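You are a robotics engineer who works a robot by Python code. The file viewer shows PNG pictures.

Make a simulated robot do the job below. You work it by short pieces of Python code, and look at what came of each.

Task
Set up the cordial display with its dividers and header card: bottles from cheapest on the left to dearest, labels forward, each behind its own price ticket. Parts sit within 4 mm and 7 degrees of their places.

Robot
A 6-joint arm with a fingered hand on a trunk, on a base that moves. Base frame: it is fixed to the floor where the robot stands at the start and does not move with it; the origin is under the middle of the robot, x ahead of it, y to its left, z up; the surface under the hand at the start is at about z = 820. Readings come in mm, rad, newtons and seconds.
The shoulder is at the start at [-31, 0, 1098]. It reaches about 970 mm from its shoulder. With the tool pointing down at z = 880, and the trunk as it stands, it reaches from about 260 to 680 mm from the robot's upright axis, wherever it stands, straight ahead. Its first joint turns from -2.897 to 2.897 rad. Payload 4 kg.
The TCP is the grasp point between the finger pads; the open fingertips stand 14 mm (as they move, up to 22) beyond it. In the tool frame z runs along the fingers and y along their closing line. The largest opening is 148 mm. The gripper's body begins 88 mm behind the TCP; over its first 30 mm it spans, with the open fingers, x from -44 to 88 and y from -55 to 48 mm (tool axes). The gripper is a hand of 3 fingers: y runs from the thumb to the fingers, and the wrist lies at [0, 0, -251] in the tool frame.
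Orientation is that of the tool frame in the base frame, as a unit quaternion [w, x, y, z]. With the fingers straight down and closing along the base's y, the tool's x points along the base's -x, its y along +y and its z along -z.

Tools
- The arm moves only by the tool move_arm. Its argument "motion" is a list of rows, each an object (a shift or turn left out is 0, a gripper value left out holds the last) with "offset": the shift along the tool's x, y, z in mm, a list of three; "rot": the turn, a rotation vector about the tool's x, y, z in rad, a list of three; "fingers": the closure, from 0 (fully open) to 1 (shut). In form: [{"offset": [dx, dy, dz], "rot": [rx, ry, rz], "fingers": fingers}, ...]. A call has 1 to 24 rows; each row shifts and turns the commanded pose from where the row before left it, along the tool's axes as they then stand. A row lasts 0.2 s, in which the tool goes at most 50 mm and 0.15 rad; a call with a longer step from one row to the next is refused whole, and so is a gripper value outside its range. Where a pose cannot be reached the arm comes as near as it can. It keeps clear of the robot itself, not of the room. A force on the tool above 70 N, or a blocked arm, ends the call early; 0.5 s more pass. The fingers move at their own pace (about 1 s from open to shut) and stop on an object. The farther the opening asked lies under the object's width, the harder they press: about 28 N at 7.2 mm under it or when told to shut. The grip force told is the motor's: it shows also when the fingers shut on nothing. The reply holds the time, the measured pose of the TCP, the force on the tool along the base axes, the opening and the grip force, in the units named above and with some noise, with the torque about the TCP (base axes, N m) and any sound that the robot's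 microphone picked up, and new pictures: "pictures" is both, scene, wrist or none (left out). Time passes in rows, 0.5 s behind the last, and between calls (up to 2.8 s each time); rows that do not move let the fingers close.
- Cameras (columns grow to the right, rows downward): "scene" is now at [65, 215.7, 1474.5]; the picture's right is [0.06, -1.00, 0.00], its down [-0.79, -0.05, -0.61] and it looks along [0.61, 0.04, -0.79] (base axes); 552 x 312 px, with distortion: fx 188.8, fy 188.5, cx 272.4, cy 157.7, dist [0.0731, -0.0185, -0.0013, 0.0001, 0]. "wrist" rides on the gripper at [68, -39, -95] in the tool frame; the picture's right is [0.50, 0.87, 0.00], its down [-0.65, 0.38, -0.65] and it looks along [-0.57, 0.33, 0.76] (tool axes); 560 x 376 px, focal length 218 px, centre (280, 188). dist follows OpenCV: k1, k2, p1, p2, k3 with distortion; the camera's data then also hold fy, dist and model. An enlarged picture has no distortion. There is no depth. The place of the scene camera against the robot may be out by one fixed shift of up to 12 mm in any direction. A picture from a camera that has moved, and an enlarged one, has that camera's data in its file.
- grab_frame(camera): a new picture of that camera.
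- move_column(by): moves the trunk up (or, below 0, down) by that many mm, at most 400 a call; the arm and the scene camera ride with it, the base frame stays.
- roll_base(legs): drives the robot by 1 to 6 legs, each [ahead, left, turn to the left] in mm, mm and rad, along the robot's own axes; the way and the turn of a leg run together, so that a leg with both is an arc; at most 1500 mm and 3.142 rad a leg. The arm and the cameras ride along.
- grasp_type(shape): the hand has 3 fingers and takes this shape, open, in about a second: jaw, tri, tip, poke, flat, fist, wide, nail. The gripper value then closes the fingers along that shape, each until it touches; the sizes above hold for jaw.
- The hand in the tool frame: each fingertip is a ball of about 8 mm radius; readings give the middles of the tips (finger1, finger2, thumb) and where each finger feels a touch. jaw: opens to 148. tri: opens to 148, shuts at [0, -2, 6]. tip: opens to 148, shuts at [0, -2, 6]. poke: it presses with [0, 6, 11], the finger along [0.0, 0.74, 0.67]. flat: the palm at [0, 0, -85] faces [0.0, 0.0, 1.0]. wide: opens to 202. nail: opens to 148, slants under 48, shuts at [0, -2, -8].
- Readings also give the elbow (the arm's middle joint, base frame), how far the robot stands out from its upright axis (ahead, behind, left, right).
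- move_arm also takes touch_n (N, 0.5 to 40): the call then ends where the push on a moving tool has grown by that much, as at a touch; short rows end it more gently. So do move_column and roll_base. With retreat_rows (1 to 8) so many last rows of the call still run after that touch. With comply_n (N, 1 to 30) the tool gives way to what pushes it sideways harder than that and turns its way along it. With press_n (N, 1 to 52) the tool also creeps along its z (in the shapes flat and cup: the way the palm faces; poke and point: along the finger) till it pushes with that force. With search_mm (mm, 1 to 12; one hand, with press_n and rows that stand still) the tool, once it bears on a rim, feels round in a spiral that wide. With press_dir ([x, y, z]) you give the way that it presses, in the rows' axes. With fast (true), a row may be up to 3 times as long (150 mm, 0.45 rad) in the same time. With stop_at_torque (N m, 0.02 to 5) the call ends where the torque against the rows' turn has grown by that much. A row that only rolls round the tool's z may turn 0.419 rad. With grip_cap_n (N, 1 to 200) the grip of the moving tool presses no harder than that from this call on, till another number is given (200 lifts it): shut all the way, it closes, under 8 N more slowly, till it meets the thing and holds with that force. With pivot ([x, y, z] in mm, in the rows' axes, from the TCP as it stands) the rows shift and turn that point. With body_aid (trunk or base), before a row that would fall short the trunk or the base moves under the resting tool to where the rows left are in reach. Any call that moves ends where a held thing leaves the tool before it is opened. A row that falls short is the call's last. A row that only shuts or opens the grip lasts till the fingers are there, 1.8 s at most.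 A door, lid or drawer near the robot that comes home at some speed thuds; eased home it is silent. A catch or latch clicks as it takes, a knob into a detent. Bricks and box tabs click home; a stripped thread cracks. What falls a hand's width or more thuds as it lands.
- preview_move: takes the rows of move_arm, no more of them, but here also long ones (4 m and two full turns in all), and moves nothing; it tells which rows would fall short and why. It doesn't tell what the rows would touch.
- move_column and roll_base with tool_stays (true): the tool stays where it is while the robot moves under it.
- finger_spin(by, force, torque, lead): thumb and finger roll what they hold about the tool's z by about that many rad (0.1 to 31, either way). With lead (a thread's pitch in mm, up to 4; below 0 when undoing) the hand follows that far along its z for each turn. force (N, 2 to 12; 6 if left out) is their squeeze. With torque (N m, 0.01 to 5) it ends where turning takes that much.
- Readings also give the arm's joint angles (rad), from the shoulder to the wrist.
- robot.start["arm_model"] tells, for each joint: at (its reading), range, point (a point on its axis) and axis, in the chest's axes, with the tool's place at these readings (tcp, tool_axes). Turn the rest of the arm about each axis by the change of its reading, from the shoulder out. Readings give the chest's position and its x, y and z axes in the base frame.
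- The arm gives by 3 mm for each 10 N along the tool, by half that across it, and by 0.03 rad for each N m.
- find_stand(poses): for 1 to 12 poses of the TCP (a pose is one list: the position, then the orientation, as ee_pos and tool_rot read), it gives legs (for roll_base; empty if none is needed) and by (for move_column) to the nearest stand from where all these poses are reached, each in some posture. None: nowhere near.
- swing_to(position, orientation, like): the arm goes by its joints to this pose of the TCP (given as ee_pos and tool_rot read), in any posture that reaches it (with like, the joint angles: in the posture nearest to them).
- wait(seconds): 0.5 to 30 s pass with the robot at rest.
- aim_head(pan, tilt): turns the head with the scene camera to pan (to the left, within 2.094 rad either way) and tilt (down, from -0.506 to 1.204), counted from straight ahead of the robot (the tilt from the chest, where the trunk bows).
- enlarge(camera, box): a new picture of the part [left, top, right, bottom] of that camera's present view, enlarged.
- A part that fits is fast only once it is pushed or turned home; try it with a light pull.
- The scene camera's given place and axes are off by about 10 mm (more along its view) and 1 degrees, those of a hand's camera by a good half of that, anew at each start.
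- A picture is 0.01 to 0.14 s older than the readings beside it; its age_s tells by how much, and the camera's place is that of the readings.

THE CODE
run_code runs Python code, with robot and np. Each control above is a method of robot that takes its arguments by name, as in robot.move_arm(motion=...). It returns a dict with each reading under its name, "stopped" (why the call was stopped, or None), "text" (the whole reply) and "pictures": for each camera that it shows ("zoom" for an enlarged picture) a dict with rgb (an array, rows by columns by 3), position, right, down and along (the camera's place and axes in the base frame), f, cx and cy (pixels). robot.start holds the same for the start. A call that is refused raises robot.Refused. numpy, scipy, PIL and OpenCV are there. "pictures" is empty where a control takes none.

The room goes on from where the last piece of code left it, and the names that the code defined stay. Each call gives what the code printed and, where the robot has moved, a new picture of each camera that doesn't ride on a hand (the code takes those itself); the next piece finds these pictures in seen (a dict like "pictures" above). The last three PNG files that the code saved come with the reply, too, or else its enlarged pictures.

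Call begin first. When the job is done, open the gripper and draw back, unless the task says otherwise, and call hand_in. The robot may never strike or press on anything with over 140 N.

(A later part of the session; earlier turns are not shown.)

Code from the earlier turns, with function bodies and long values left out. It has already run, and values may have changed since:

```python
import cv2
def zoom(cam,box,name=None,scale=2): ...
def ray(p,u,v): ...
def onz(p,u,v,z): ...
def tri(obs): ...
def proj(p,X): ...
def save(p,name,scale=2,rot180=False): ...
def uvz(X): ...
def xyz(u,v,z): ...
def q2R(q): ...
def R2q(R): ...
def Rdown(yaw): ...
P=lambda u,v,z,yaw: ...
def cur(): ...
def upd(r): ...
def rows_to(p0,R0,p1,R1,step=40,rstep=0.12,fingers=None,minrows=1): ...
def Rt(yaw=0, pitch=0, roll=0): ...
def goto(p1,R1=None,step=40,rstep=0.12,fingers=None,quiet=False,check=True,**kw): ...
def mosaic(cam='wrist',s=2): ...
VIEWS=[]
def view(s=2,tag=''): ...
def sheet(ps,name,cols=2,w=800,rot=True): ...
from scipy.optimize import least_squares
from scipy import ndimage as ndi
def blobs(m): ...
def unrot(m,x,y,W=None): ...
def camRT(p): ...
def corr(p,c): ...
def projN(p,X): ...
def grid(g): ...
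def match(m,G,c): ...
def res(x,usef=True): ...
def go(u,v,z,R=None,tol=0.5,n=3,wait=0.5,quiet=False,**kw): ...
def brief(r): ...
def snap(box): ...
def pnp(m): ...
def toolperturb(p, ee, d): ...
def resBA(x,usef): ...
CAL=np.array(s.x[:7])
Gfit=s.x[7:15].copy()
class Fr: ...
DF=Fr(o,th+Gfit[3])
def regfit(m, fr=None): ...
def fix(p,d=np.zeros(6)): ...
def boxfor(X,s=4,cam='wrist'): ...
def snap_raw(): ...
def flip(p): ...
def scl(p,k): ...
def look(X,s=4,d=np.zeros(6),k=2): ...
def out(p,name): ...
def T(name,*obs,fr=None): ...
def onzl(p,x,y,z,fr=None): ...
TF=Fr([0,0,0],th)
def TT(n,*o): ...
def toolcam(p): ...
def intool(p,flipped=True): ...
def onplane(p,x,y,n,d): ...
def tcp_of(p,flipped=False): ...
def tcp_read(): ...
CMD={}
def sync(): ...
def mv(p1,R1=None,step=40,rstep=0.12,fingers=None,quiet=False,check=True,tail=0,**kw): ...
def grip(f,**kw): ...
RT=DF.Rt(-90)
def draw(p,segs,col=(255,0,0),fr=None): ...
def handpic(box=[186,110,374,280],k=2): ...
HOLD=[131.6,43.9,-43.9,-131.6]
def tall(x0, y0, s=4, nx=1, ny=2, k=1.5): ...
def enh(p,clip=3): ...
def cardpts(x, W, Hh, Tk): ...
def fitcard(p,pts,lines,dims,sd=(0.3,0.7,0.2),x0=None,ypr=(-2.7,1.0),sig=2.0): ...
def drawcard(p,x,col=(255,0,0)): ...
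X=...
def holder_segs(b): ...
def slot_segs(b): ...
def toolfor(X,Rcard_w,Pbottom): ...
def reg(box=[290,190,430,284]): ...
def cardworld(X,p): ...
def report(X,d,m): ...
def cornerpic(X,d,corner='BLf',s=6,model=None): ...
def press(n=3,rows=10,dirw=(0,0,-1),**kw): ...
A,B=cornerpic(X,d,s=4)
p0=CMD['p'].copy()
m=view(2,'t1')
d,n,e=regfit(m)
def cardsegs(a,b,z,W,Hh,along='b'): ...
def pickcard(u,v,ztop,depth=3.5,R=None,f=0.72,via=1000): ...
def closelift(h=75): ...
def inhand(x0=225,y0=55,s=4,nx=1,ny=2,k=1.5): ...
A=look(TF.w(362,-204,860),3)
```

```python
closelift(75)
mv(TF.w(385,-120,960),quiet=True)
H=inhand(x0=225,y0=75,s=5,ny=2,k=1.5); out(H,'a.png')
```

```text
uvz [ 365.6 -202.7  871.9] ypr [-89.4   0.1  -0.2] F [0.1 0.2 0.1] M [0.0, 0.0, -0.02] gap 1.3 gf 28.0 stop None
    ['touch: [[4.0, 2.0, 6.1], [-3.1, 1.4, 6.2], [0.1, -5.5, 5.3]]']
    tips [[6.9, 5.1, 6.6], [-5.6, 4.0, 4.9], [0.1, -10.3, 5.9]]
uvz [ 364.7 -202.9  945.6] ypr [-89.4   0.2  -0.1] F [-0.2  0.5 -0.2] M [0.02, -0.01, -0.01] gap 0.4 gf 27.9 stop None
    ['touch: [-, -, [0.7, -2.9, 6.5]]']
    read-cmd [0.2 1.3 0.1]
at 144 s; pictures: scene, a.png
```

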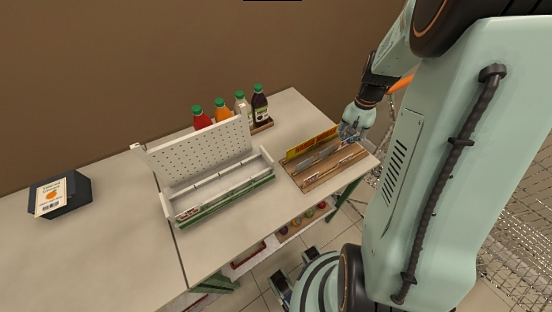

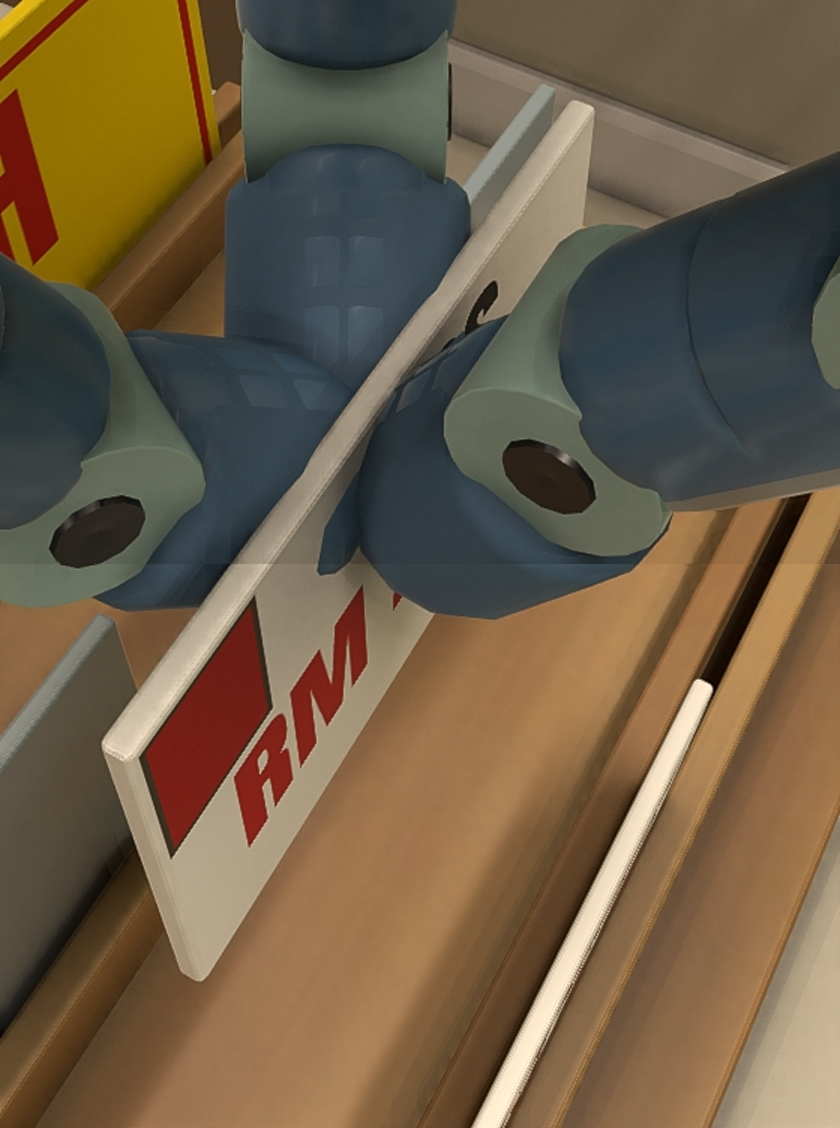

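```python
TK=np.array([69.3,45.8,2.4])
X=fitcard(H,dict(TLb=(100,747),TLf=(130,764),TRf=(596,107),TRb=(573,98),BLf=(203,985),BLb=(182,974)),[(('BLf','BRf'),(433,616)),(('BLf','BRf'),(300,829)),(('TRf','BRf'),(584,222))],TK)
def carry(X,P,Rc,via=1000):
    p,R=toolfor(X,Rc,P)
    q=CMD['p'].copy(); q[2]=via; mv(q,quiet=True)
    q=p.copy(); q[2]=via; mv(q,R,quiet=True)
    mv(p+[0,0,20],R,step=25,quiet=True)
    return mv(p,R,step=7,touch_n=3)
def check(X,name='a.png',s=5,corner='BLf'):
    m=view(2,'t'); VIEWS.pop(); d,n,e=regfit(m); print('reg',d[3:],n,round(e,2)); c=report(X,d,m)
    A,B=cornerpic(X,d,corner,s=s); out(B,name); return d,m,c
carry(X,DF.w(-130.2,HOLD[1],892),RT)
d,m,c=check(X,s=4)
```

```text
rot deg [-0.15 -0.54 -0.19] +- [0.26 0.22 0.14] top centre [-1.16 -2.33 -3.6 ] +- [0.29 0.2  0.48] dims [69.29 45.75  2.29] 
res [ 0.32  0.12 -0.22 -0.05  0.17 -0.08 -0.05 -0.03  0.05  0.53 -0.49 -0.79 -0.27 -0.4  -0.32 -0.02 -0.08 -0.55  0.4 ]
uvz [457.3 371.2 932. ] ypr [-89.4   0.1   0.3] F [-0.6 -0.4  0.3] M [0.0, -0.03, 0.0] gap 0.4 gf 27.9 stop None
    ['touch: [-, -, [0.3, -3.6, 5.2]]']
    read-cmd [ 1.2  1.7 -2.1]
reg [-0.1 -0.6 -0.3] 23 0.16
BL [-128.42   78.94  891.61] BR [-128.34    9.64  891.94] Bc [-128.38   44.29  891.77] Tc [-128.31   44.51  937.52]
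at 150 s; pictures: scene, a.png
```

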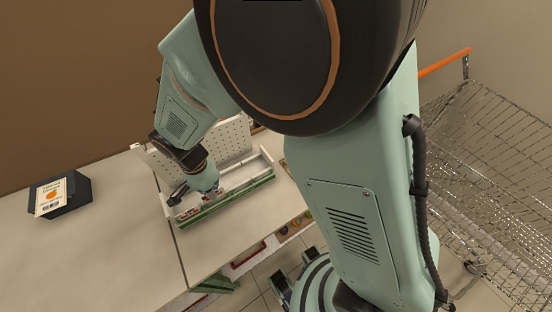

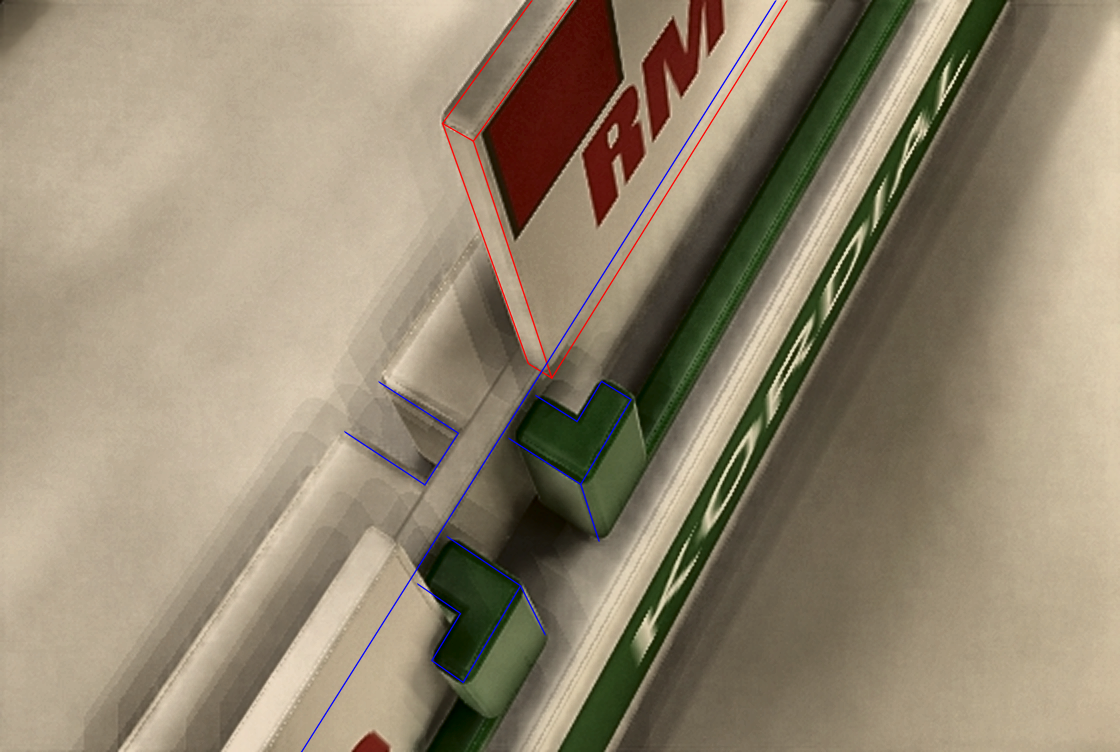

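```python
def measure(X):
    m=view(2,'t'); VIEWS.pop(); d,n,e=regfit(m); c=cardworld(X,fix(m,d)); return d,m,c,n,e
def servo(X,a,b,tola=0.4,tolb=0.6,n=8):
    for i in range(n):
        d,m,c,nn,e=measure(X); Bc=(c['BL']+c['BR'])/2
        err=np.array([a-Bc[0],b-Bc[1],0])
        with np.printoptions(precision=2): print('  servo',i,'Bc',Bc,'BL',c['BL'],'BR',c['BR'],nn,round(e,2))
        if nn<6: print('few holes'); return False
        if abs(err[0])<tola and abs(err[1])<tolb: return True
        r=mv(CMD['p']+DF.R@err*(1.0 if i==0 else 0.7),quiet=True,check=False)
    return False
ok=servo(X,-130.2,HOLD[1])
if ok:
    r=press(3,12)
    d,m,c=check(X,s=4)
```

```text
servo 0 Bc [-128.38   44.29  891.77] BL [-128.42   78.94  891.6 ] BR [-128.33    9.64  891.94] 23 0.16
  servo 1 Bc [-130.72   44.68  892.16] BL [-130.78   79.33  892.03] BR [-130.66   10.04  892.3 ] 23 0.17
  servo 2 Bc [-130.32   43.16  891.97] BL [-130.37   77.8   891.84] BR [-130.27    8.51  892.11] 21 0.18
  servo 3 Bc [-131.07   43.75  891.98] BL [-131.12   78.4   891.84] BR [-131.01    9.1   892.12] 22 0.18
  servo 4 Bc [-131.06   43.74  891.98] BL [-131.11   78.38  891.84] BR [-131.      9.09  892.12] 22 0.18
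  servo 5 Bc [-130.15   45.24  890.86] BL [-130.19   79.88  890.71] BR [-130.11   10.59  891.  ] 25 0.19
  servo 6 Bc [-130.61   44.35  891.8 ] BL [-130.66   78.99  891.66] BR [-130.56    9.7   891.94] 24 0.21
  servo 7 Bc [-129.95   43.64  891.92] BL [-129.99   78.28  891.78] BR [-129.91    8.99  892.07] 23 0.21
uvz [455.5 369.7 920.9] ypr [-89.4   0.1   0.3] F [ 0.1  0.2 -0.1] M [0.02, 0.01, 0.0] gap 0.4 gf 28.4 stop None
    ['touch: [-, -, [-0.3, -3.7, 4.6]]']
reg [0.8 0.5 2.4] 20 0.22
BL [-129.65   78.29  880.46] BR [-129.58    9.    880.77] Bc [-129.61   43.65  880.61] Tc [-129.6    43.85  926.36]
at 156 s; pictures: scene, a.png
```

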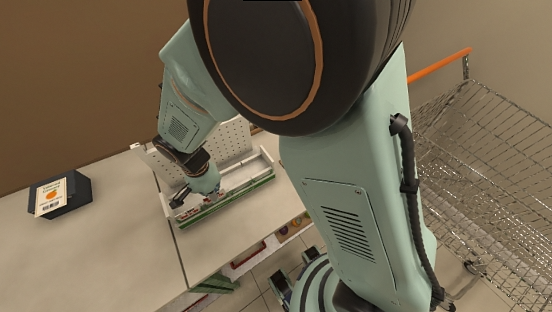

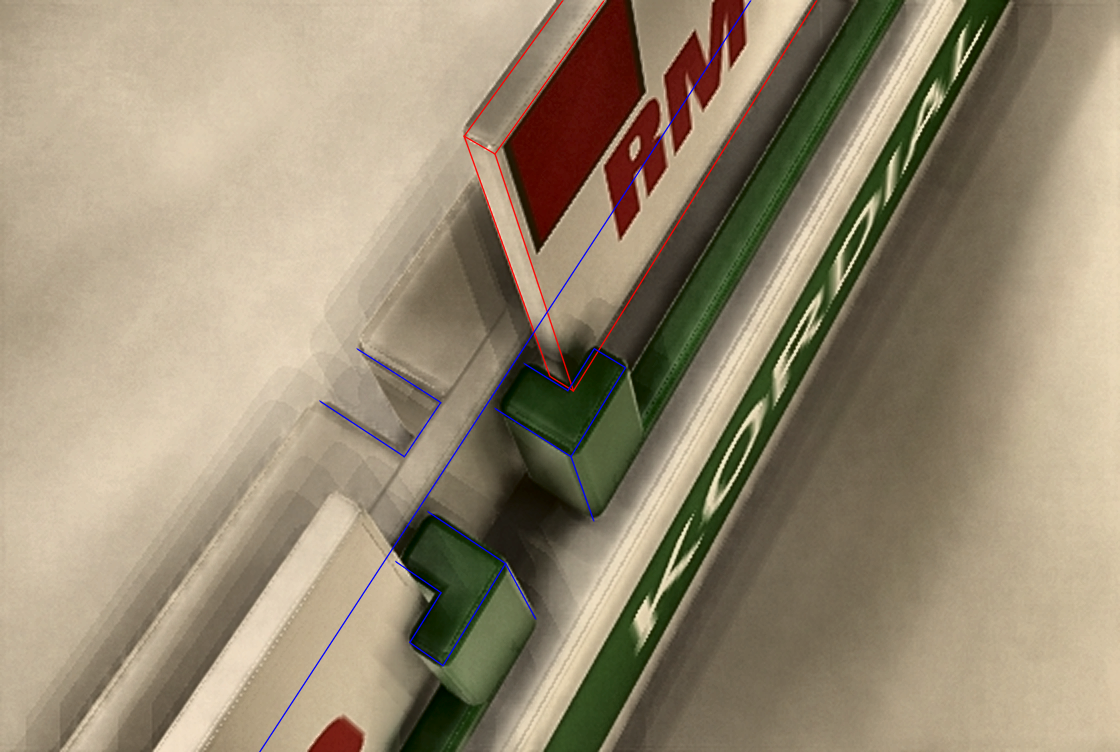

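```python
def seat(X,zfloor=868.3):
    for i in range(3):
        r=press(3,16 if i==0 else 6)
        if r['mean force'][2]>2: break
    d,m,c,nn,e=measure(X); Bc=(c['BL']+c['BR'])/2; print('seated at',Bc,nn)
    return abs(Bc[2]-zfloor)<2.5
def release(f=0.82,up=50):
    grip(f); p0=CMD['p'].copy(); return mv(p0+[0,0,up],step=12)
if seat(X):
    release()
    A=look(DF.w(-130,HOLD[1],890),2.5); out(A,'a.png')
    ok=pickcard(363.3,-122.2,873.8)
    A=look(TF.w(362,-122,860),3); out(draw(A,[[(357.9,-87.5,873.5),(359.1,-156.9,873.6)]],fr=TF),'b.png')
```

```text
uvz [456.2 370.2 908.3] ypr [-89.4  -0.1   0.3] F [-0.1  0.   0.3] M [0.02, 0.02, -0.01] gap 0.4 gf 28.0 stop None
    ['touch: [-, -, [-0.2, -3.2, 4.6]]']
uvz [456.3 370.2 908.3] ypr [-89.4  -0.1   0.3] F [-0.2 -0.1  2.8] M [0.03, -0.02, 0.03] gap 0.4 gf 28.1 stop None
    ['touch: [-, -, [0.2, -2.8, 5.1]]']
seated at [-129.3   43.8  867.2] 14
uvz [456.4 368.5 905.8] ypr [-89.4   0.1   0.3] F [-0.3 -0.1  1. ] M [0.0, -0.01, 0.0] gap 25.4 gf 0.0 stop None
    tips [[19.0, 9.6, 6.0], [-17.4, 10.2, 5.8], [0.6, -23.2, 5.7]]
uvz [455.5 369.3 957. ] ypr [-89.4  -0.1   0.3] F [ 0.3 -0.1  1. ] M [0.01, -0.01, 0.0] gap 25.3 gf 0.0 stop None
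    read-cmd [-0.5 -0.6 -1.1]
uvz [ 363.6 -122.6  871.1] ypr [-89.2  -0.   -0.3] F [-0.4  0.1 -0.8] M [0.01, 0.0, 0.03] gap 39.7 gf 0.1 stop None
    read-cmd [ 0.3 -0.4  0.8]
at 170 s; pictures: scene, a.png, b.png
```

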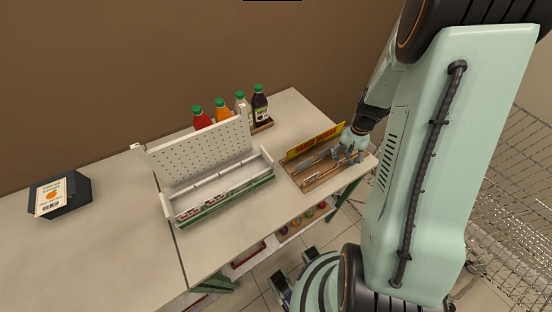

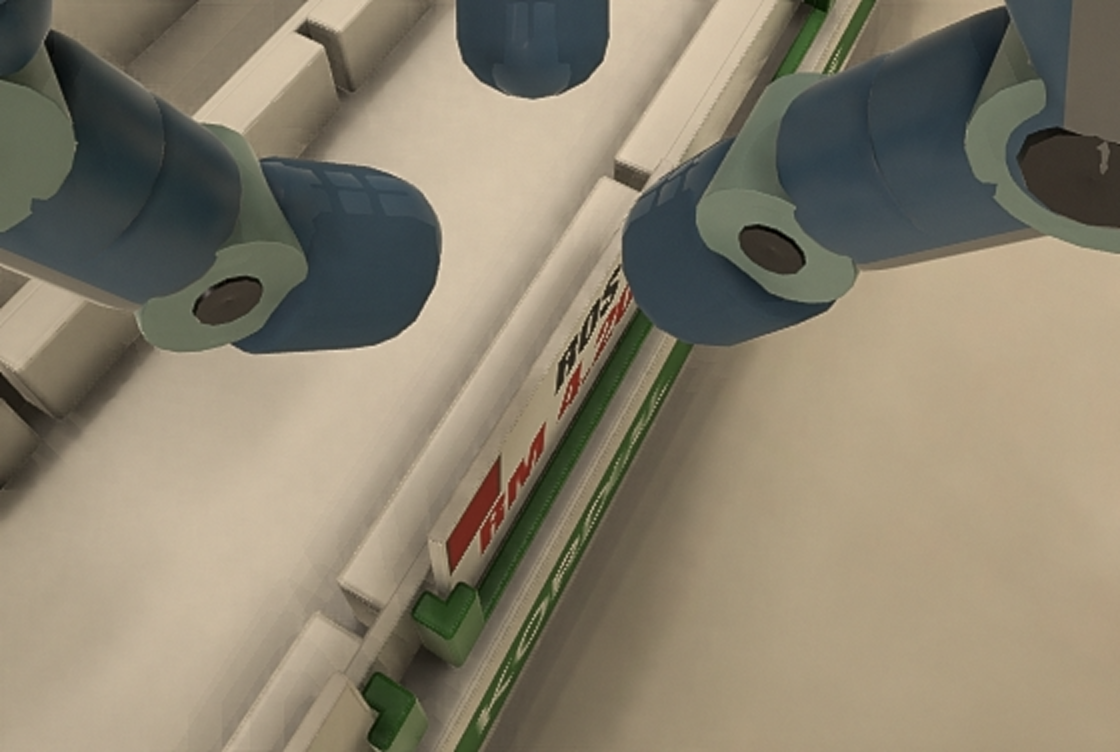

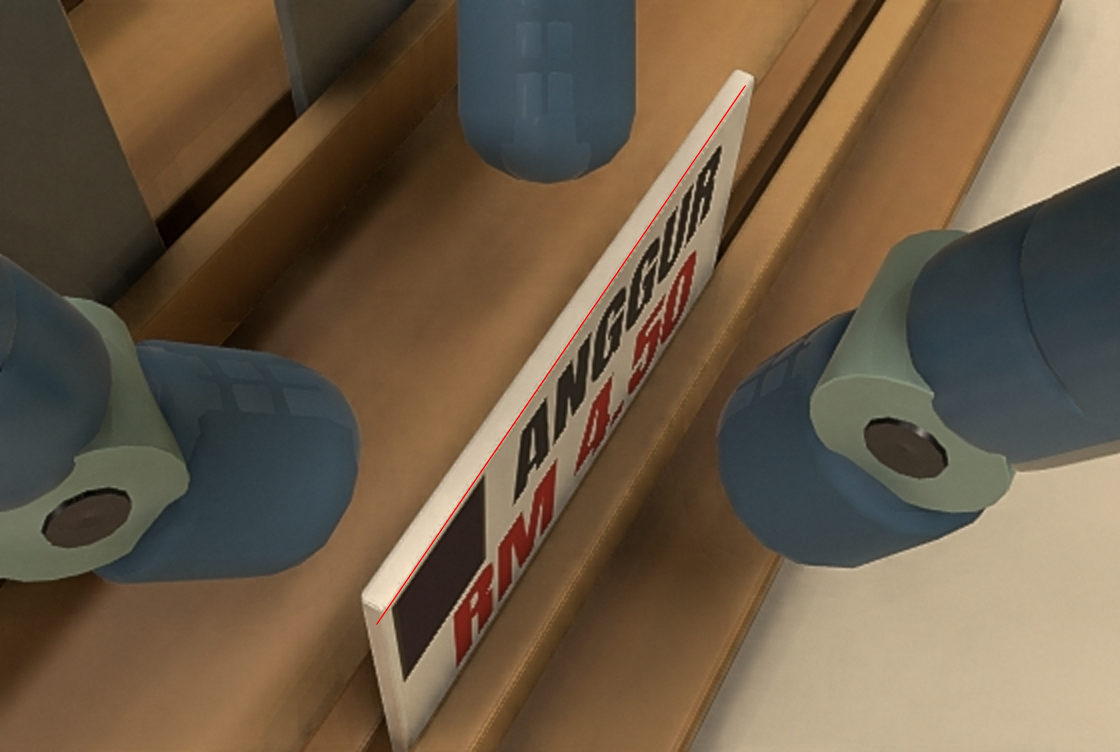

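```python
closelift(75)
mv(TF.w(385,-120,960),quiet=True)
H=inhand(x0=225,y0=75,s=5,ny=2,k=1.5); out(H,'a.png')
```

```text
uvz [ 363.4 -122.6  871.5] ypr [-89.2   0.   -0.2] F [ 0.1 -0.   0.2] M [-0.01, 0.05, 0.01] gap 0.0 gf 28.3 stop None
    ['touch: [[1.5, 1.7, 4.8], -, [-0.1, -3.4, 6.1]]']
    tips [[5.0, 5.0, 5.8], [-6.1, 5.5, 4.4], [-0.4, -7.6, 6.7]]
uvz [ 365.4 -123.8  945.2] ypr [-89.2   0.   -0.2] F [-0.8 -0.5  0. ] M [0.0, 0.02, -0.02] gap 0.0 gf 28.2 stop None
    ['touch: [-, -, [0.1, -3.0, 5.6]]']
    read-cmd [ 2.1 -1.6 -0.1]
at 175 s; pictures: scene, a.png
```

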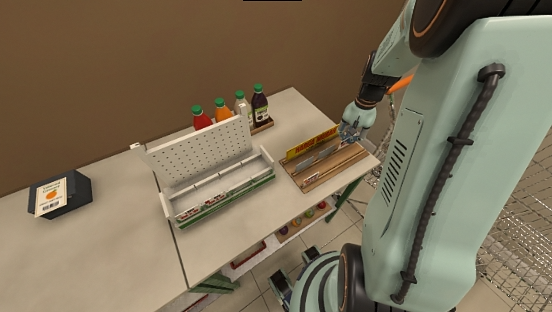

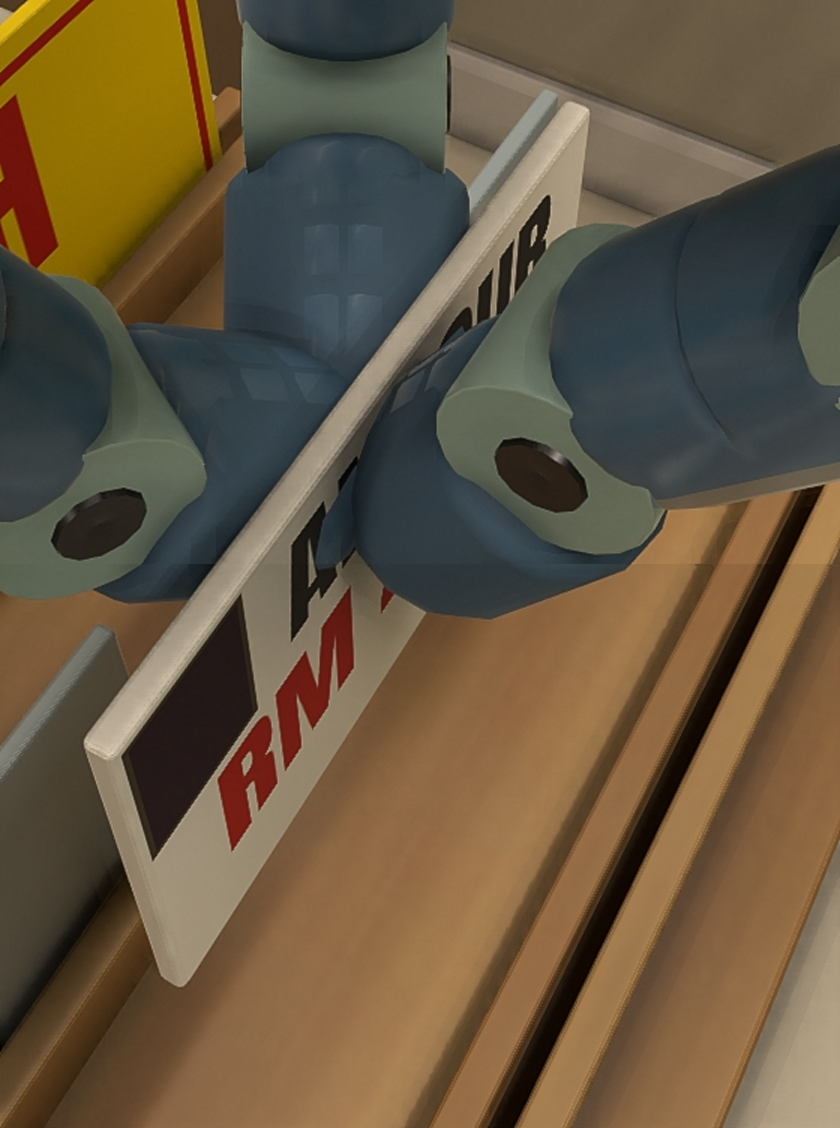

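```python
X=fitcard(H,dict(TLb=(82,745),TLf=(112,762),TRf=(591,108),TRb=(568,99),BLf=(184,991),BLb=(163,980)),[(('BLf','BRf'),(425,613)),(('BLf','BRf'),(290,820)),(('TRf','BRf'),(577,223))],TK,ypr=(-2,1.2))
carry(X,DF.w(-130.2,HOLD[2],892),RT)
ok=servo(X,-130.2,HOLD[2],tola=0.45,tolb=0.65,n=10)
if ok:
    r=press(3,12)
d,m,c=check(X,s=4)
```

```text
rot deg [-0.55  0.22  0.1 ] +- [0.26 0.22 0.14] top centre [-0.28 -2.01 -4.6 ] +- [0.28 0.2  0.48] dims [69.31 45.77  2.24] 
res [ 0.49  0.12 -0.24  0.02 -0.08 -0.12 -0.08 -0.11 -0.39  0.32 -0.76 -1.04 -0.25 -1.3  -0.27  0.04 -0.05 -0.78  0.06]
uvz [457.5 279.7 932.9] ypr [-89.4   0.5  -0.5] F [ 0.7 -0.3 -0.5] M [-0.01, -0.02, 0.01] gap 0.0 gf 27.8 stop None
    ['touch: [-, -, [-0.6, -2.8, 5.4]]']
    read-cmd [ 0.7 -1.1 -0.2]
  servo 0 Bc [-128.51  -44.43  892.06] BL [-128.38   -9.77  891.92] BR [-128.64  -79.08  892.2 ] 18 0.29
  servo 1 Bc [-130.57  -43.85  891.96] BL [-130.43   -9.19  891.81] BR [-130.7   -78.5   892.11] 18 0.29
uvz [456.4 281.2 920.8] ypr [-89.4   0.5  -0.5] F [ 0.2 -0.1 -0.1] M [-0.01, 0.0, 0.0] gap 0.0 gf 28.0 stop None
    ['touch: [-, -, [-0.2, -3.2, 5.6]]']
reg [-0.2  0.4  1.3] 13 0.15
BL [-130.23   -9.1   880.88] BR [-130.47  -78.42  881.13] Bc [-130.35  -43.76  881.  ] Tc [-130.36  -43.6   926.77]
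at 184 s; pictures: scene, a.png
```

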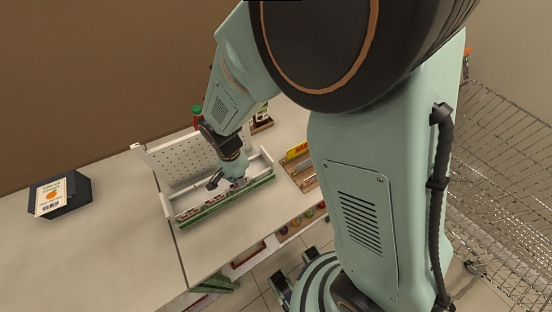

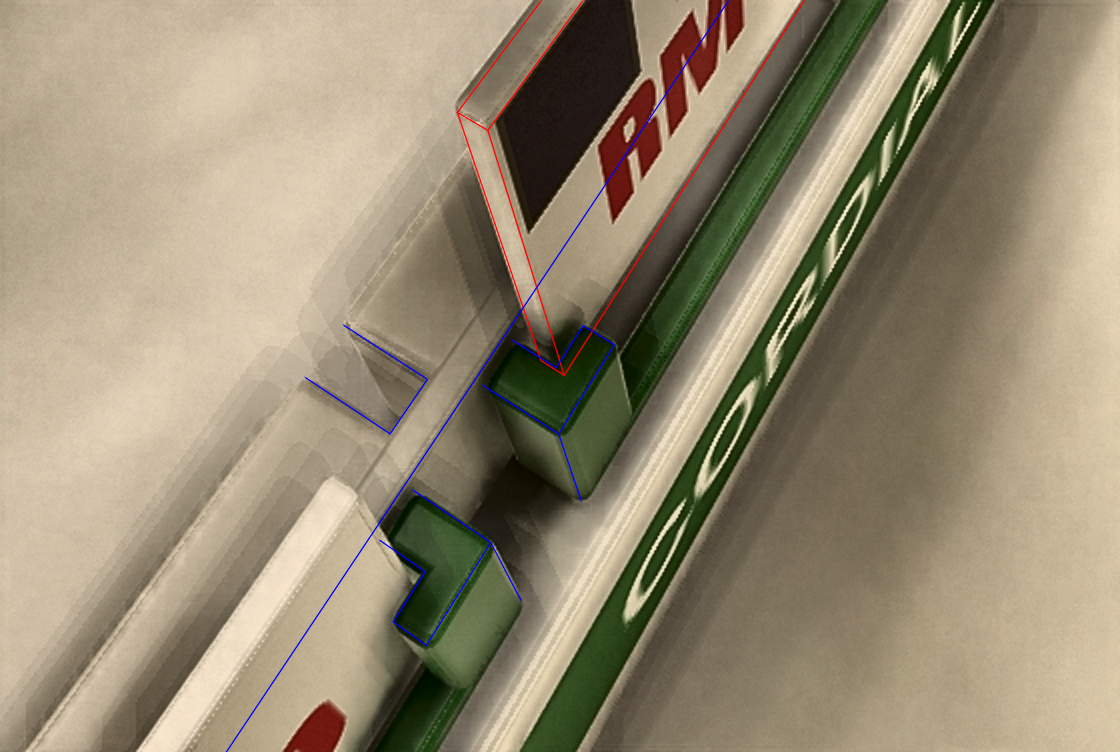

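```python
if seat(X):
    release()
    ok=pickcard(364.8,41.3,874)
    A=look(TF.w(362,41,860),3); out(draw(A,[[(361.1,75.7,874),(362.4,7,874.1)]],fr=TF),'b.png')
```

```text
uvz [456.1 281.5 908.2] ypr [-89.4   0.5  -0.5] F [ 0.1  0.1 -0. ] M [0.0, 0.03, 0.01] gap 0.0 gf 28.2 stop None
    ['touch: [-, -, [0.0, -2.3, 5.5]]']
uvz [456.1 281.5 908.2] ypr [-89.4   0.5  -0.5] F [ 0.2 -0.   2.6] M [-0.01, -0.03, 0.0] gap 0.0 gf 28.1 stop None
    ['touch: [-, -, [-0.7, -2.6, 6.1]]']
seated at [-130.2  -43.7  867.4] 10
uvz [456.3 281.6 905.2] ypr [-89.4   0.5  -0.5] F [0.1 0.1 1.1] M [0.02, -0.03, -0.02] gap 26.7 gf 0.0 stop None
    tips [[18.1, 11.1, 5.6], [-17.6, 11.0, 5.9], [0.1, -22.7, 5.5]]
uvz [455.7 281.4 955.7] ypr [-89.4   0.5  -0.5] F [ 0.3 -0.7 -0.1] M [-0.02, -0.01, 0.0] gap 26.8 gf 0.0 stop None
    read-cmd [-0.4  0.3 -1.8]
uvz [366.9  39.7 871.3] ypr [-89.2  -0.1  -0.1] F [ 0.5 -0.4  0.2] M [0.02, 0.02, 0.0] gap 41.0 gf 0.2 stop None
    read-cmd [ 2.1 -1.6  0.8]
at 197 s; pictures: scene, b.png
```

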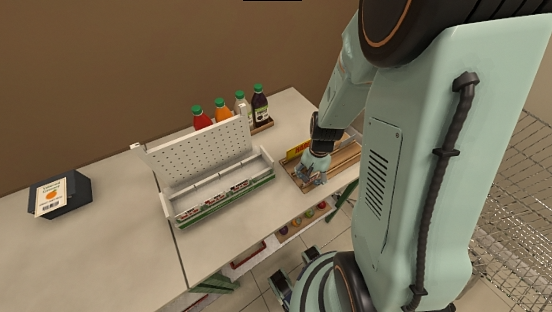

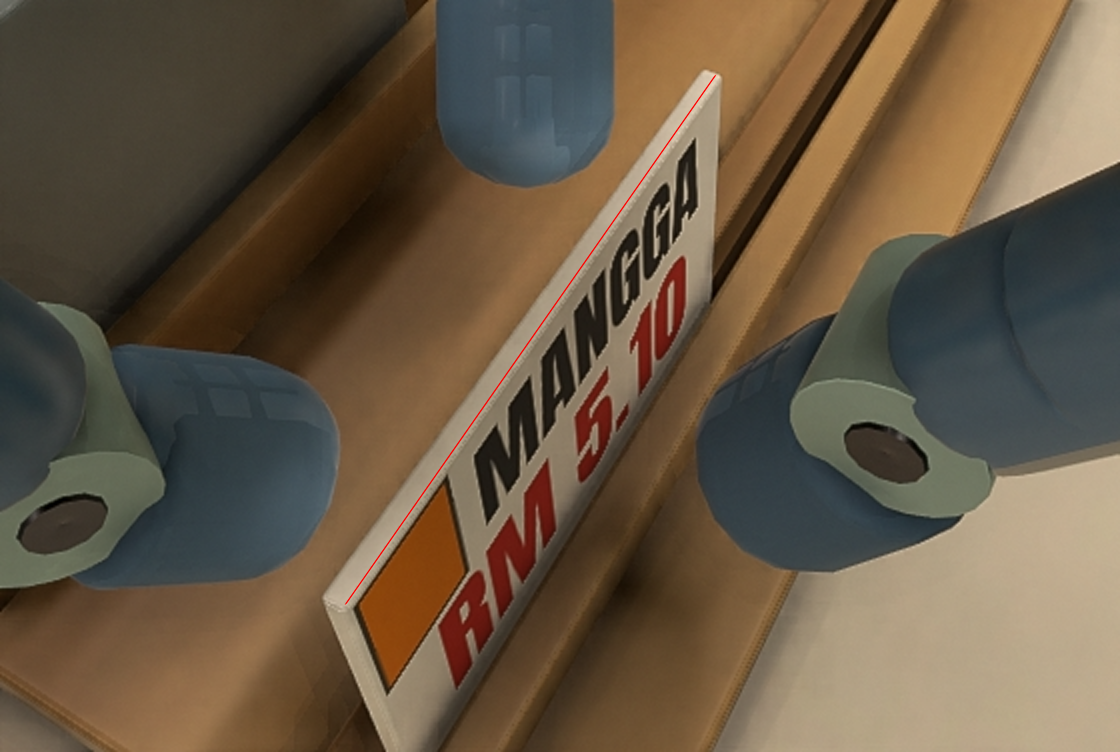

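```python
closelift(75)
mv(TF.w(385,-20,960),quiet=True)
H=inhand(x0=225,y0=75,s=5,ny=2,k=1.5); out(H,'a.png')
```

```text
uvz [366.8  39.7 871.5] ypr [-89.2  -0.1  -0.1] F [-0.1 -0.1  0.1] M [-0.03, -0.02, 0.02] gap 2.2 gf 14.6 stop None
    ['touch: [-, -, [-0.4, -6.2, 7.0]]']
    tips [[6.8, 4.5, 7.4], [-7.1, 5.0, 7.5], [-0.5, -12.8, 5.9]]
uvz [366.   41.5 946. ] ypr [-89.2  -0.   -0.3] F [-0.5  0.6 -0.3] M [0.0, 0.01, 0.0] gap 3.8 gf 28.2 stop None
    ['touch: [-, -, [0.7, -4.3, 5.7]]']
    read-cmd [1.2 0.2 0.5]
at 203 s; pictures: scene, a.png
```

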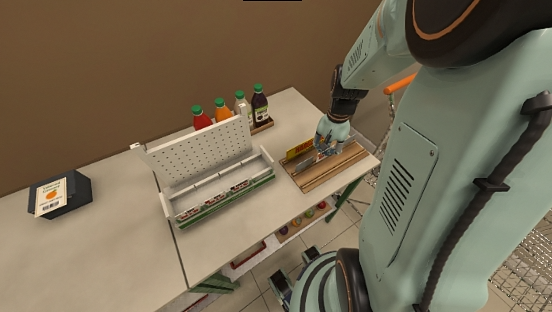

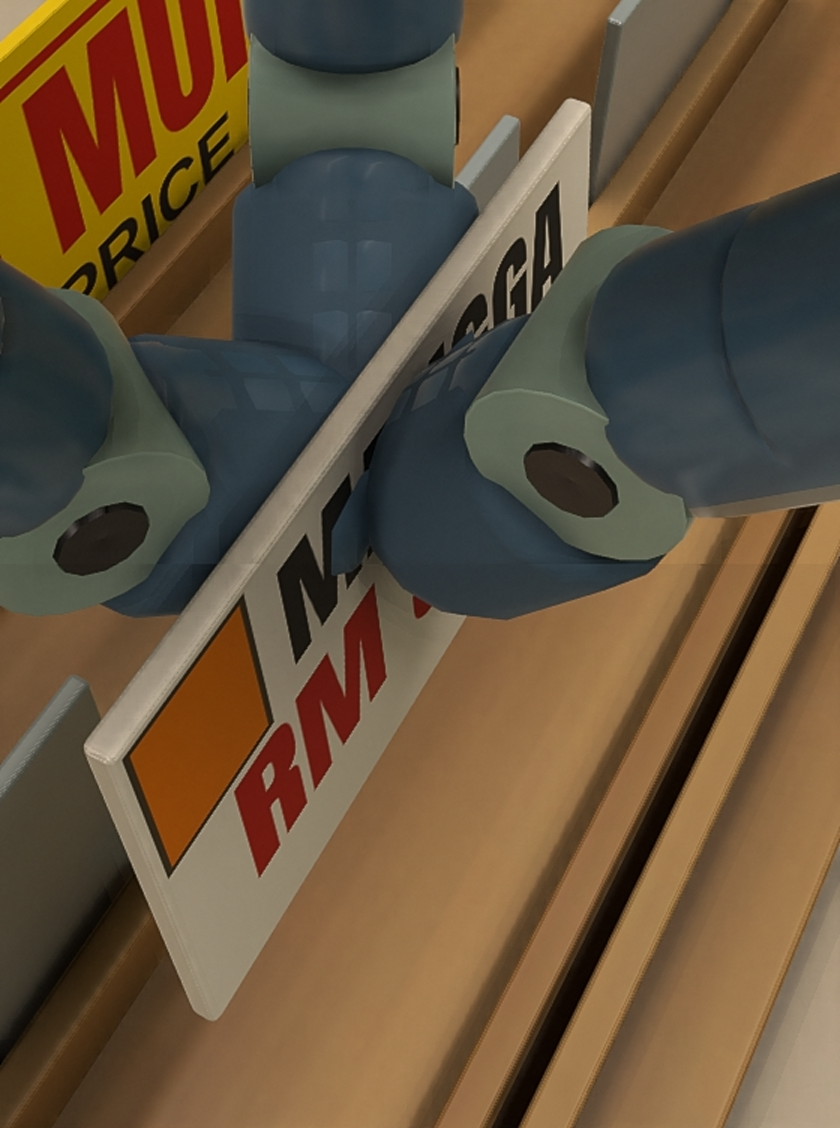

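```python
X=fitcard(H,dict(TLb=(82,749),TLf=(112,767),TRf=(593,105),TRb=(569,95),BLf=(216,1025),BLb=(194,1013)),[(('BLf','BRf'),(467,617)),(('BLf','BRf'),(330,838)),(('TRf','BRf'),(588,225))],TK,ypr=(-3,1.2))
carry(X,DF.w(-130.2,HOLD[3],893),RT)
m=view(2,'t'); VIEWS.pop(); out(flip(m),'b.png')
d=np.zeros(6); c=report(X,d,m)
A,B=cornerpic(X,d,s=4); out(B,'a.png')
```

```text
rot deg [ 3.77  0.81 -0.37] +- [0.29 0.22 0.15] top centre [ 0.55 -2.72 -6.24] +- [0.28 0.2  0.47] dims [69.3  45.9   2.32] 
res [ 0.06  0.45  0.   -0.41 -0.05 -0.57 -0.18  0.56  0.09  0.35 -0.47 -0.58  0.16 -0.51  0.2   0.02  0.14 -0.4  -0.26]
uvz [458.5 191.3 933.6] ypr [-89.6  -3.8  -1. ] F [-0.5  0.8 -0.2] M [0.0, -0.01, -0.01] gap 3.8 gf 28.5 stop None
    ['touch: [-, -, [0.0, -3.5, 4.9]]']
    read-cmd [-0.6 -0.9  0.7]
BL [-129.89  -97.8   893.36] BR [-129.62 -167.11  893.72] Bc [-129.75 -132.46  893.54] Tc [-129.68 -132.22  939.44]
at 207 s; pictures: scene, b.png, a.png
```

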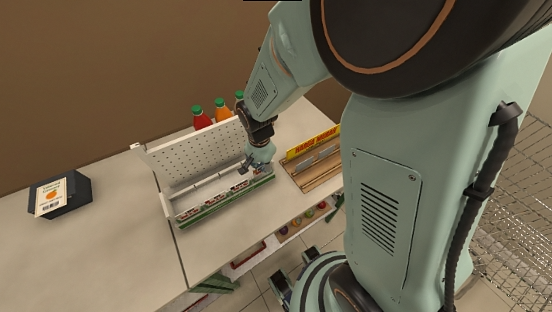

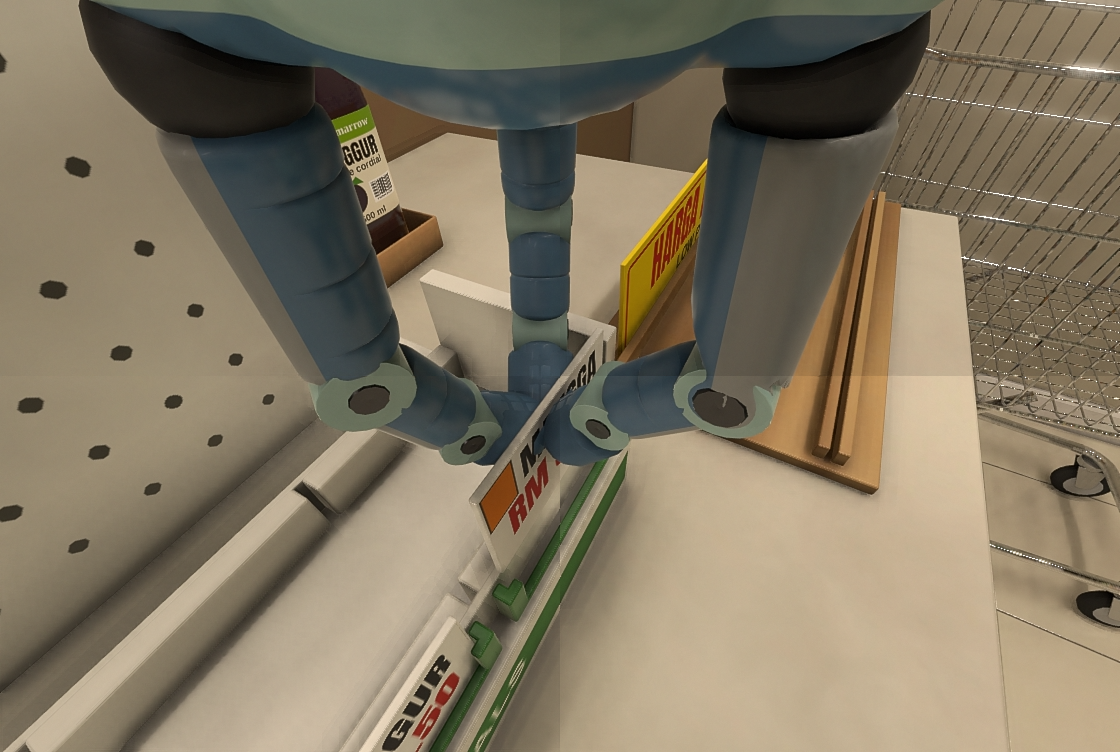

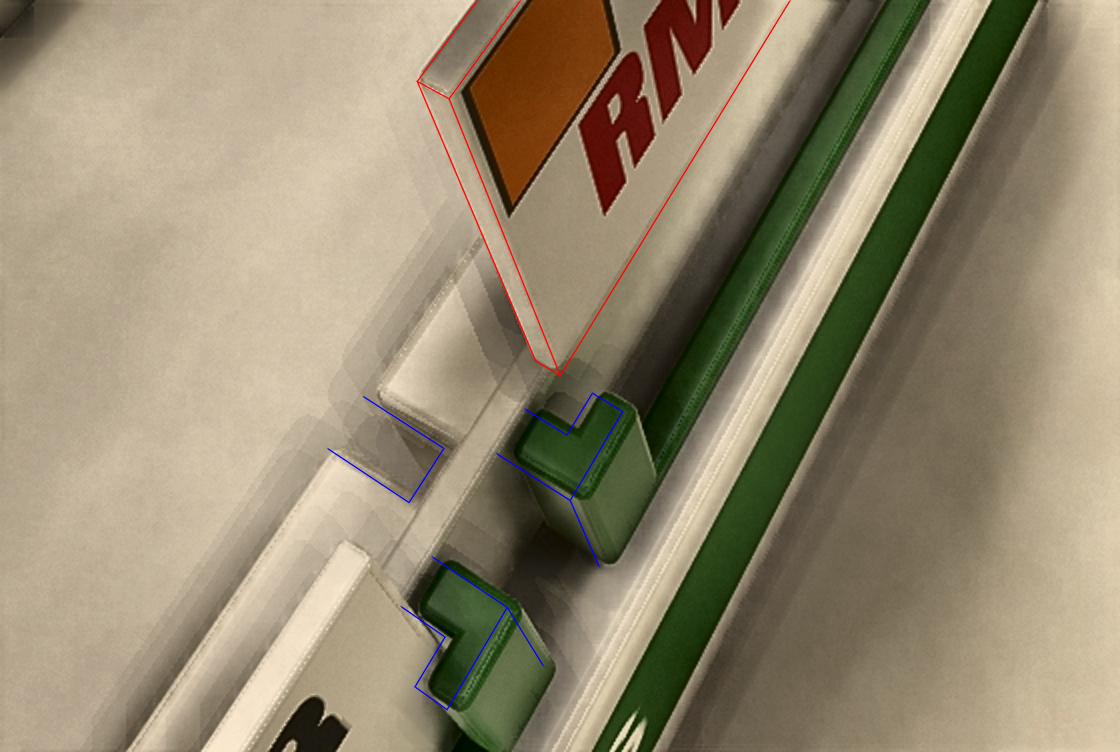

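```python
def blobs(m):
    g=cv2.cvtColor(m['rgb'],cv2.COLOR_RGB2GRAY).astype(np.float32)
    bg=cv2.medianBlur(g.astype(np.uint8),51).astype(np.float32)
    d=(bg-g)/np.maximum(bg,1)
    lab,n=ndi.label((d>0.3)&(bg>70))
    out_=[];Hh,W=g.shape
    for i,sl in enumerate(ndi.find_objects(lab)):
        h=sl[0].stop-sl[0].start;w=sl[1].stop-sl[1].start
        a=(lab[sl]==i+1).sum()
        if a<5 or a>900 or max(h,w)>40 or a<0.45*h*w: continue
        if sl[0].start<3 or sl[1].start<3 or sl[0].stop>Hh-3 or sl[1].stop>W-3: continue
        y0,y1,x0,x1=sl[0].start-2,sl[0].stop+2,sl[1].start-2,sl[1].stop+2
        if (lab[max(y0-2,0):y1+2,max(x0-2,0):x1+2]>0).sum()>a: continue
        ww=np.clip(d[y0:y1,x0:x1]-0.15,0,0.25)
        yy,xx=np.mgrid[0:ww.shape[0],0:ww.shape[1]]
        out_.append([(ww*xx).sum()/ww.sum()+x0+.5,(ww*yy).sum()/ww.sum()+y0+.5])
    return np.array(out_)
def regfit(m,fr=None,gate=12):
    B=blobs(m); G=grid(Gfit); mc=corr(m,CAL)
    G=G[((G-mc['position'])@mc['along'])>30]
    P=projN(mc,G); D=np.linalg.norm(P[:,None]-B[None],axis=2)
    k=np.where((D.min(1)<gate)&(D.argmin(0)[D.argmin(1)]==np.arange(len(G))))[0]; Bk=B[D.argmin(1)[k]]; Gk=G[k]
    d=np.zeros(6); e=np.zeros(1)
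    for it,thr in enumerate((2.5,1.2,1.0,1.0)):
        if len(Gk)<3: return np.zeros(6),0,9
        f=lambda d:np.r_[(projN(toolperturb(mc,m['ee'],d),Gk)-Bk).ravel()/0.3,d[:3]/0.0015,d[3:]/1.0]
        s=least_squares(f,d,x_scale='jac',loss='soft_l1' if it==0 else 'linear',f_scale=2); d=s.x
        e=np.linalg.norm(s.fun[:-6].reshape(-1,2),axis=1)*0.3
        if it<3: Gk,Bk=Gk[e<thr],Bk[e<thr]
    return d,len(Gk),np.sqrt((e**2).mean()/2)
d,m,c=check(X,'b.png',s=4)
ok=servo(X,-130.2,HOLD[3],tola=0.45,tolb=0.65,n=10)
if ok:
    r=press(3,13)
d,m,c=check(X,s=4)
```

```text
reg [ 0.6  0.9 -0. ] 13 0.2
BL [-129.01  -97.17  893.4 ] BR [-128.75 -166.48  893.66] Bc [-128.88 -131.83  893.53] Tc [-128.78 -131.65  939.43]
  servo 0 Bc [-128.88 -131.82  893.53] BL [-129.01  -97.17  893.4 ] BR [-128.75 -166.48  893.66] 13 0.2
  servo 1 Bc [-129.51 -131.16  892.36] BL [-129.62  -96.51  892.22] BR [-129.4  -165.81  892.49] 13 0.18
  servo 2 Bc [-130.05 -131.96  892.39] BL [-130.17  -97.3   892.26] BR [-129.93 -166.61  892.52] 13 0.18
uvz [457.8 192.1 920.1] ypr [-89.6  -3.8  -1. ] F [ 0.1 -0.1 -0.2] M [0.02, -0.02, -0.02] gap 3.8 gf 28.1 stop None
    ['touch: [-, -, [0.1, -4.0, 4.4]]']
reg [ 0.5  1.9 -0.1] 11 0.21
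BL [-130.17  -97.45  880.1 ] BR [-129.85 -166.76  880.36] Bc [-130.01 -132.1   880.23] Tc [-129.86 -131.93  926.13]
at 211 s; pictures: scene, b.png, a.png
```

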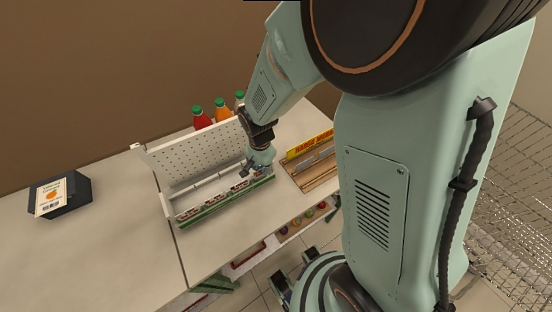

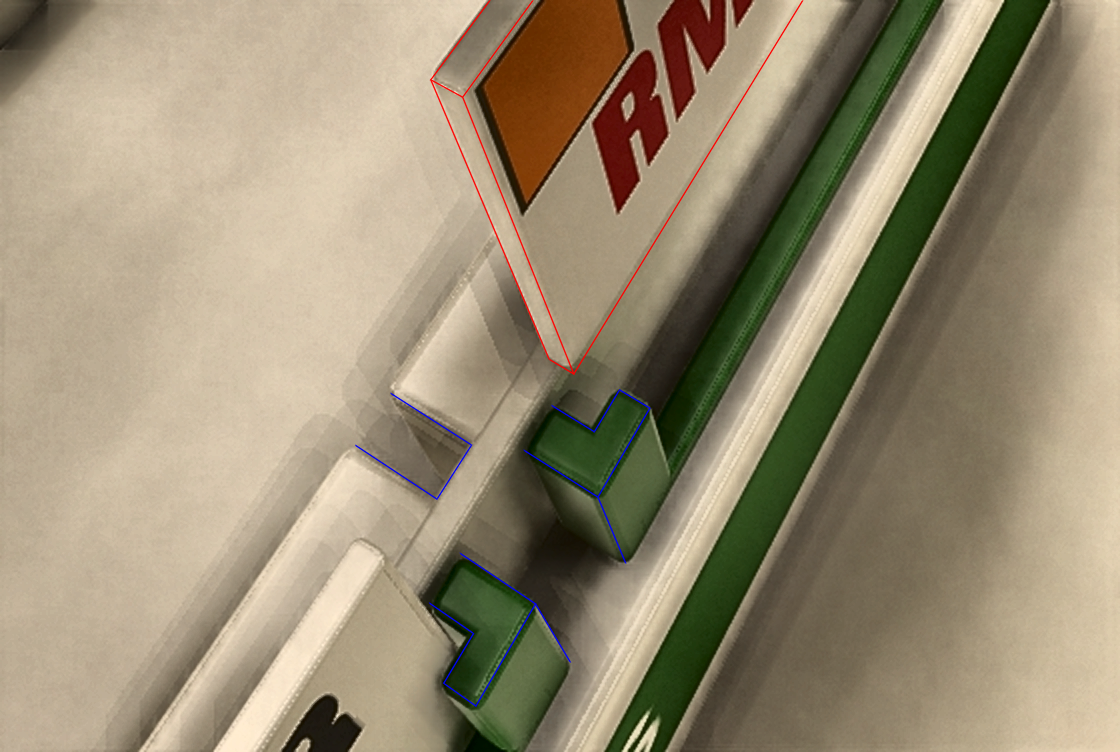

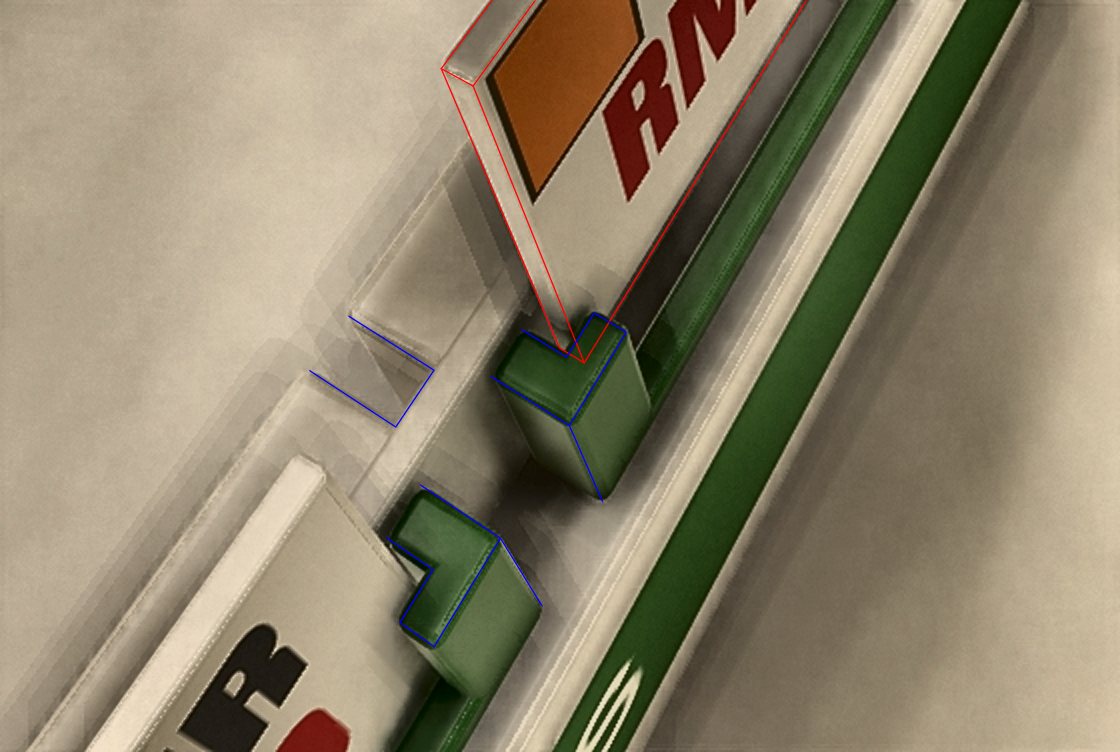

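```python
if seat(X):
    release(0.88)
    A=look(DF.w(-130,HOLD[3],890),2.5); out(A,'a.png')
    ok=pickcard(425,29.3,887.5)
    A=look(TF.w(422,29,872),2.5); out(draw(A,[[(420.6,69.9,887.7),(422.1,-11.3,887.3)]],fr=TF),'b.png')
```

```text
uvz [458.2 191.8 906.3] ypr [-89.6  -3.8  -1. ] F [ 0.  -0.2  0. ] M [-0.06, -0.02, 0.02] gap 3.9 gf 27.8 stop None
    ['touch: [-, -, [0.6, -3.7, 5.2]]']
uvz [458.2 191.8 906.3] ypr [-89.6  -3.8  -1. ] F [ 0.3 -0.3  3.2] M [-0.01, 0.02, 0.03] gap 4.0 gf 28.1 stop None
    ['touch: [-, -, [-0.4, -4.5, 4.7]]']
seated at [-130.4 -131.9  866.9] 9
uvz [459.3 192.  904. ] ypr [-89.6  -3.8  -1. ] F [0.1 0.1 1.8] M [0.02, -0.02, 0.0] gap 17.6 gf 0.1 stop None
    tips [[13.9, 9.3, 5.9], [-13.9, 7.7, 5.6], [-0.6, -16.3, 6.3]]
uvz [457.9 191.6 956.5] ypr [-89.6  -3.8  -1. ] F [0.7 0.3 0.7] M [0.0, 0.03, 0.0] gap 17.8 gf 0.1 stop None
    read-cmd [-0.7  0.2  0.1]
uvz [424.1  29.6 882.2] ypr [-89.4   0.1  -0.3] F [ 0.3 -0.2 -0.5] M [0.01, 0.01, 0.01] gap 41.5 gf 0.0 stop None
    read-cmd [-0.9  0.3 -1.8]
at 224 s; pictures: scene, a.png, b.png
```

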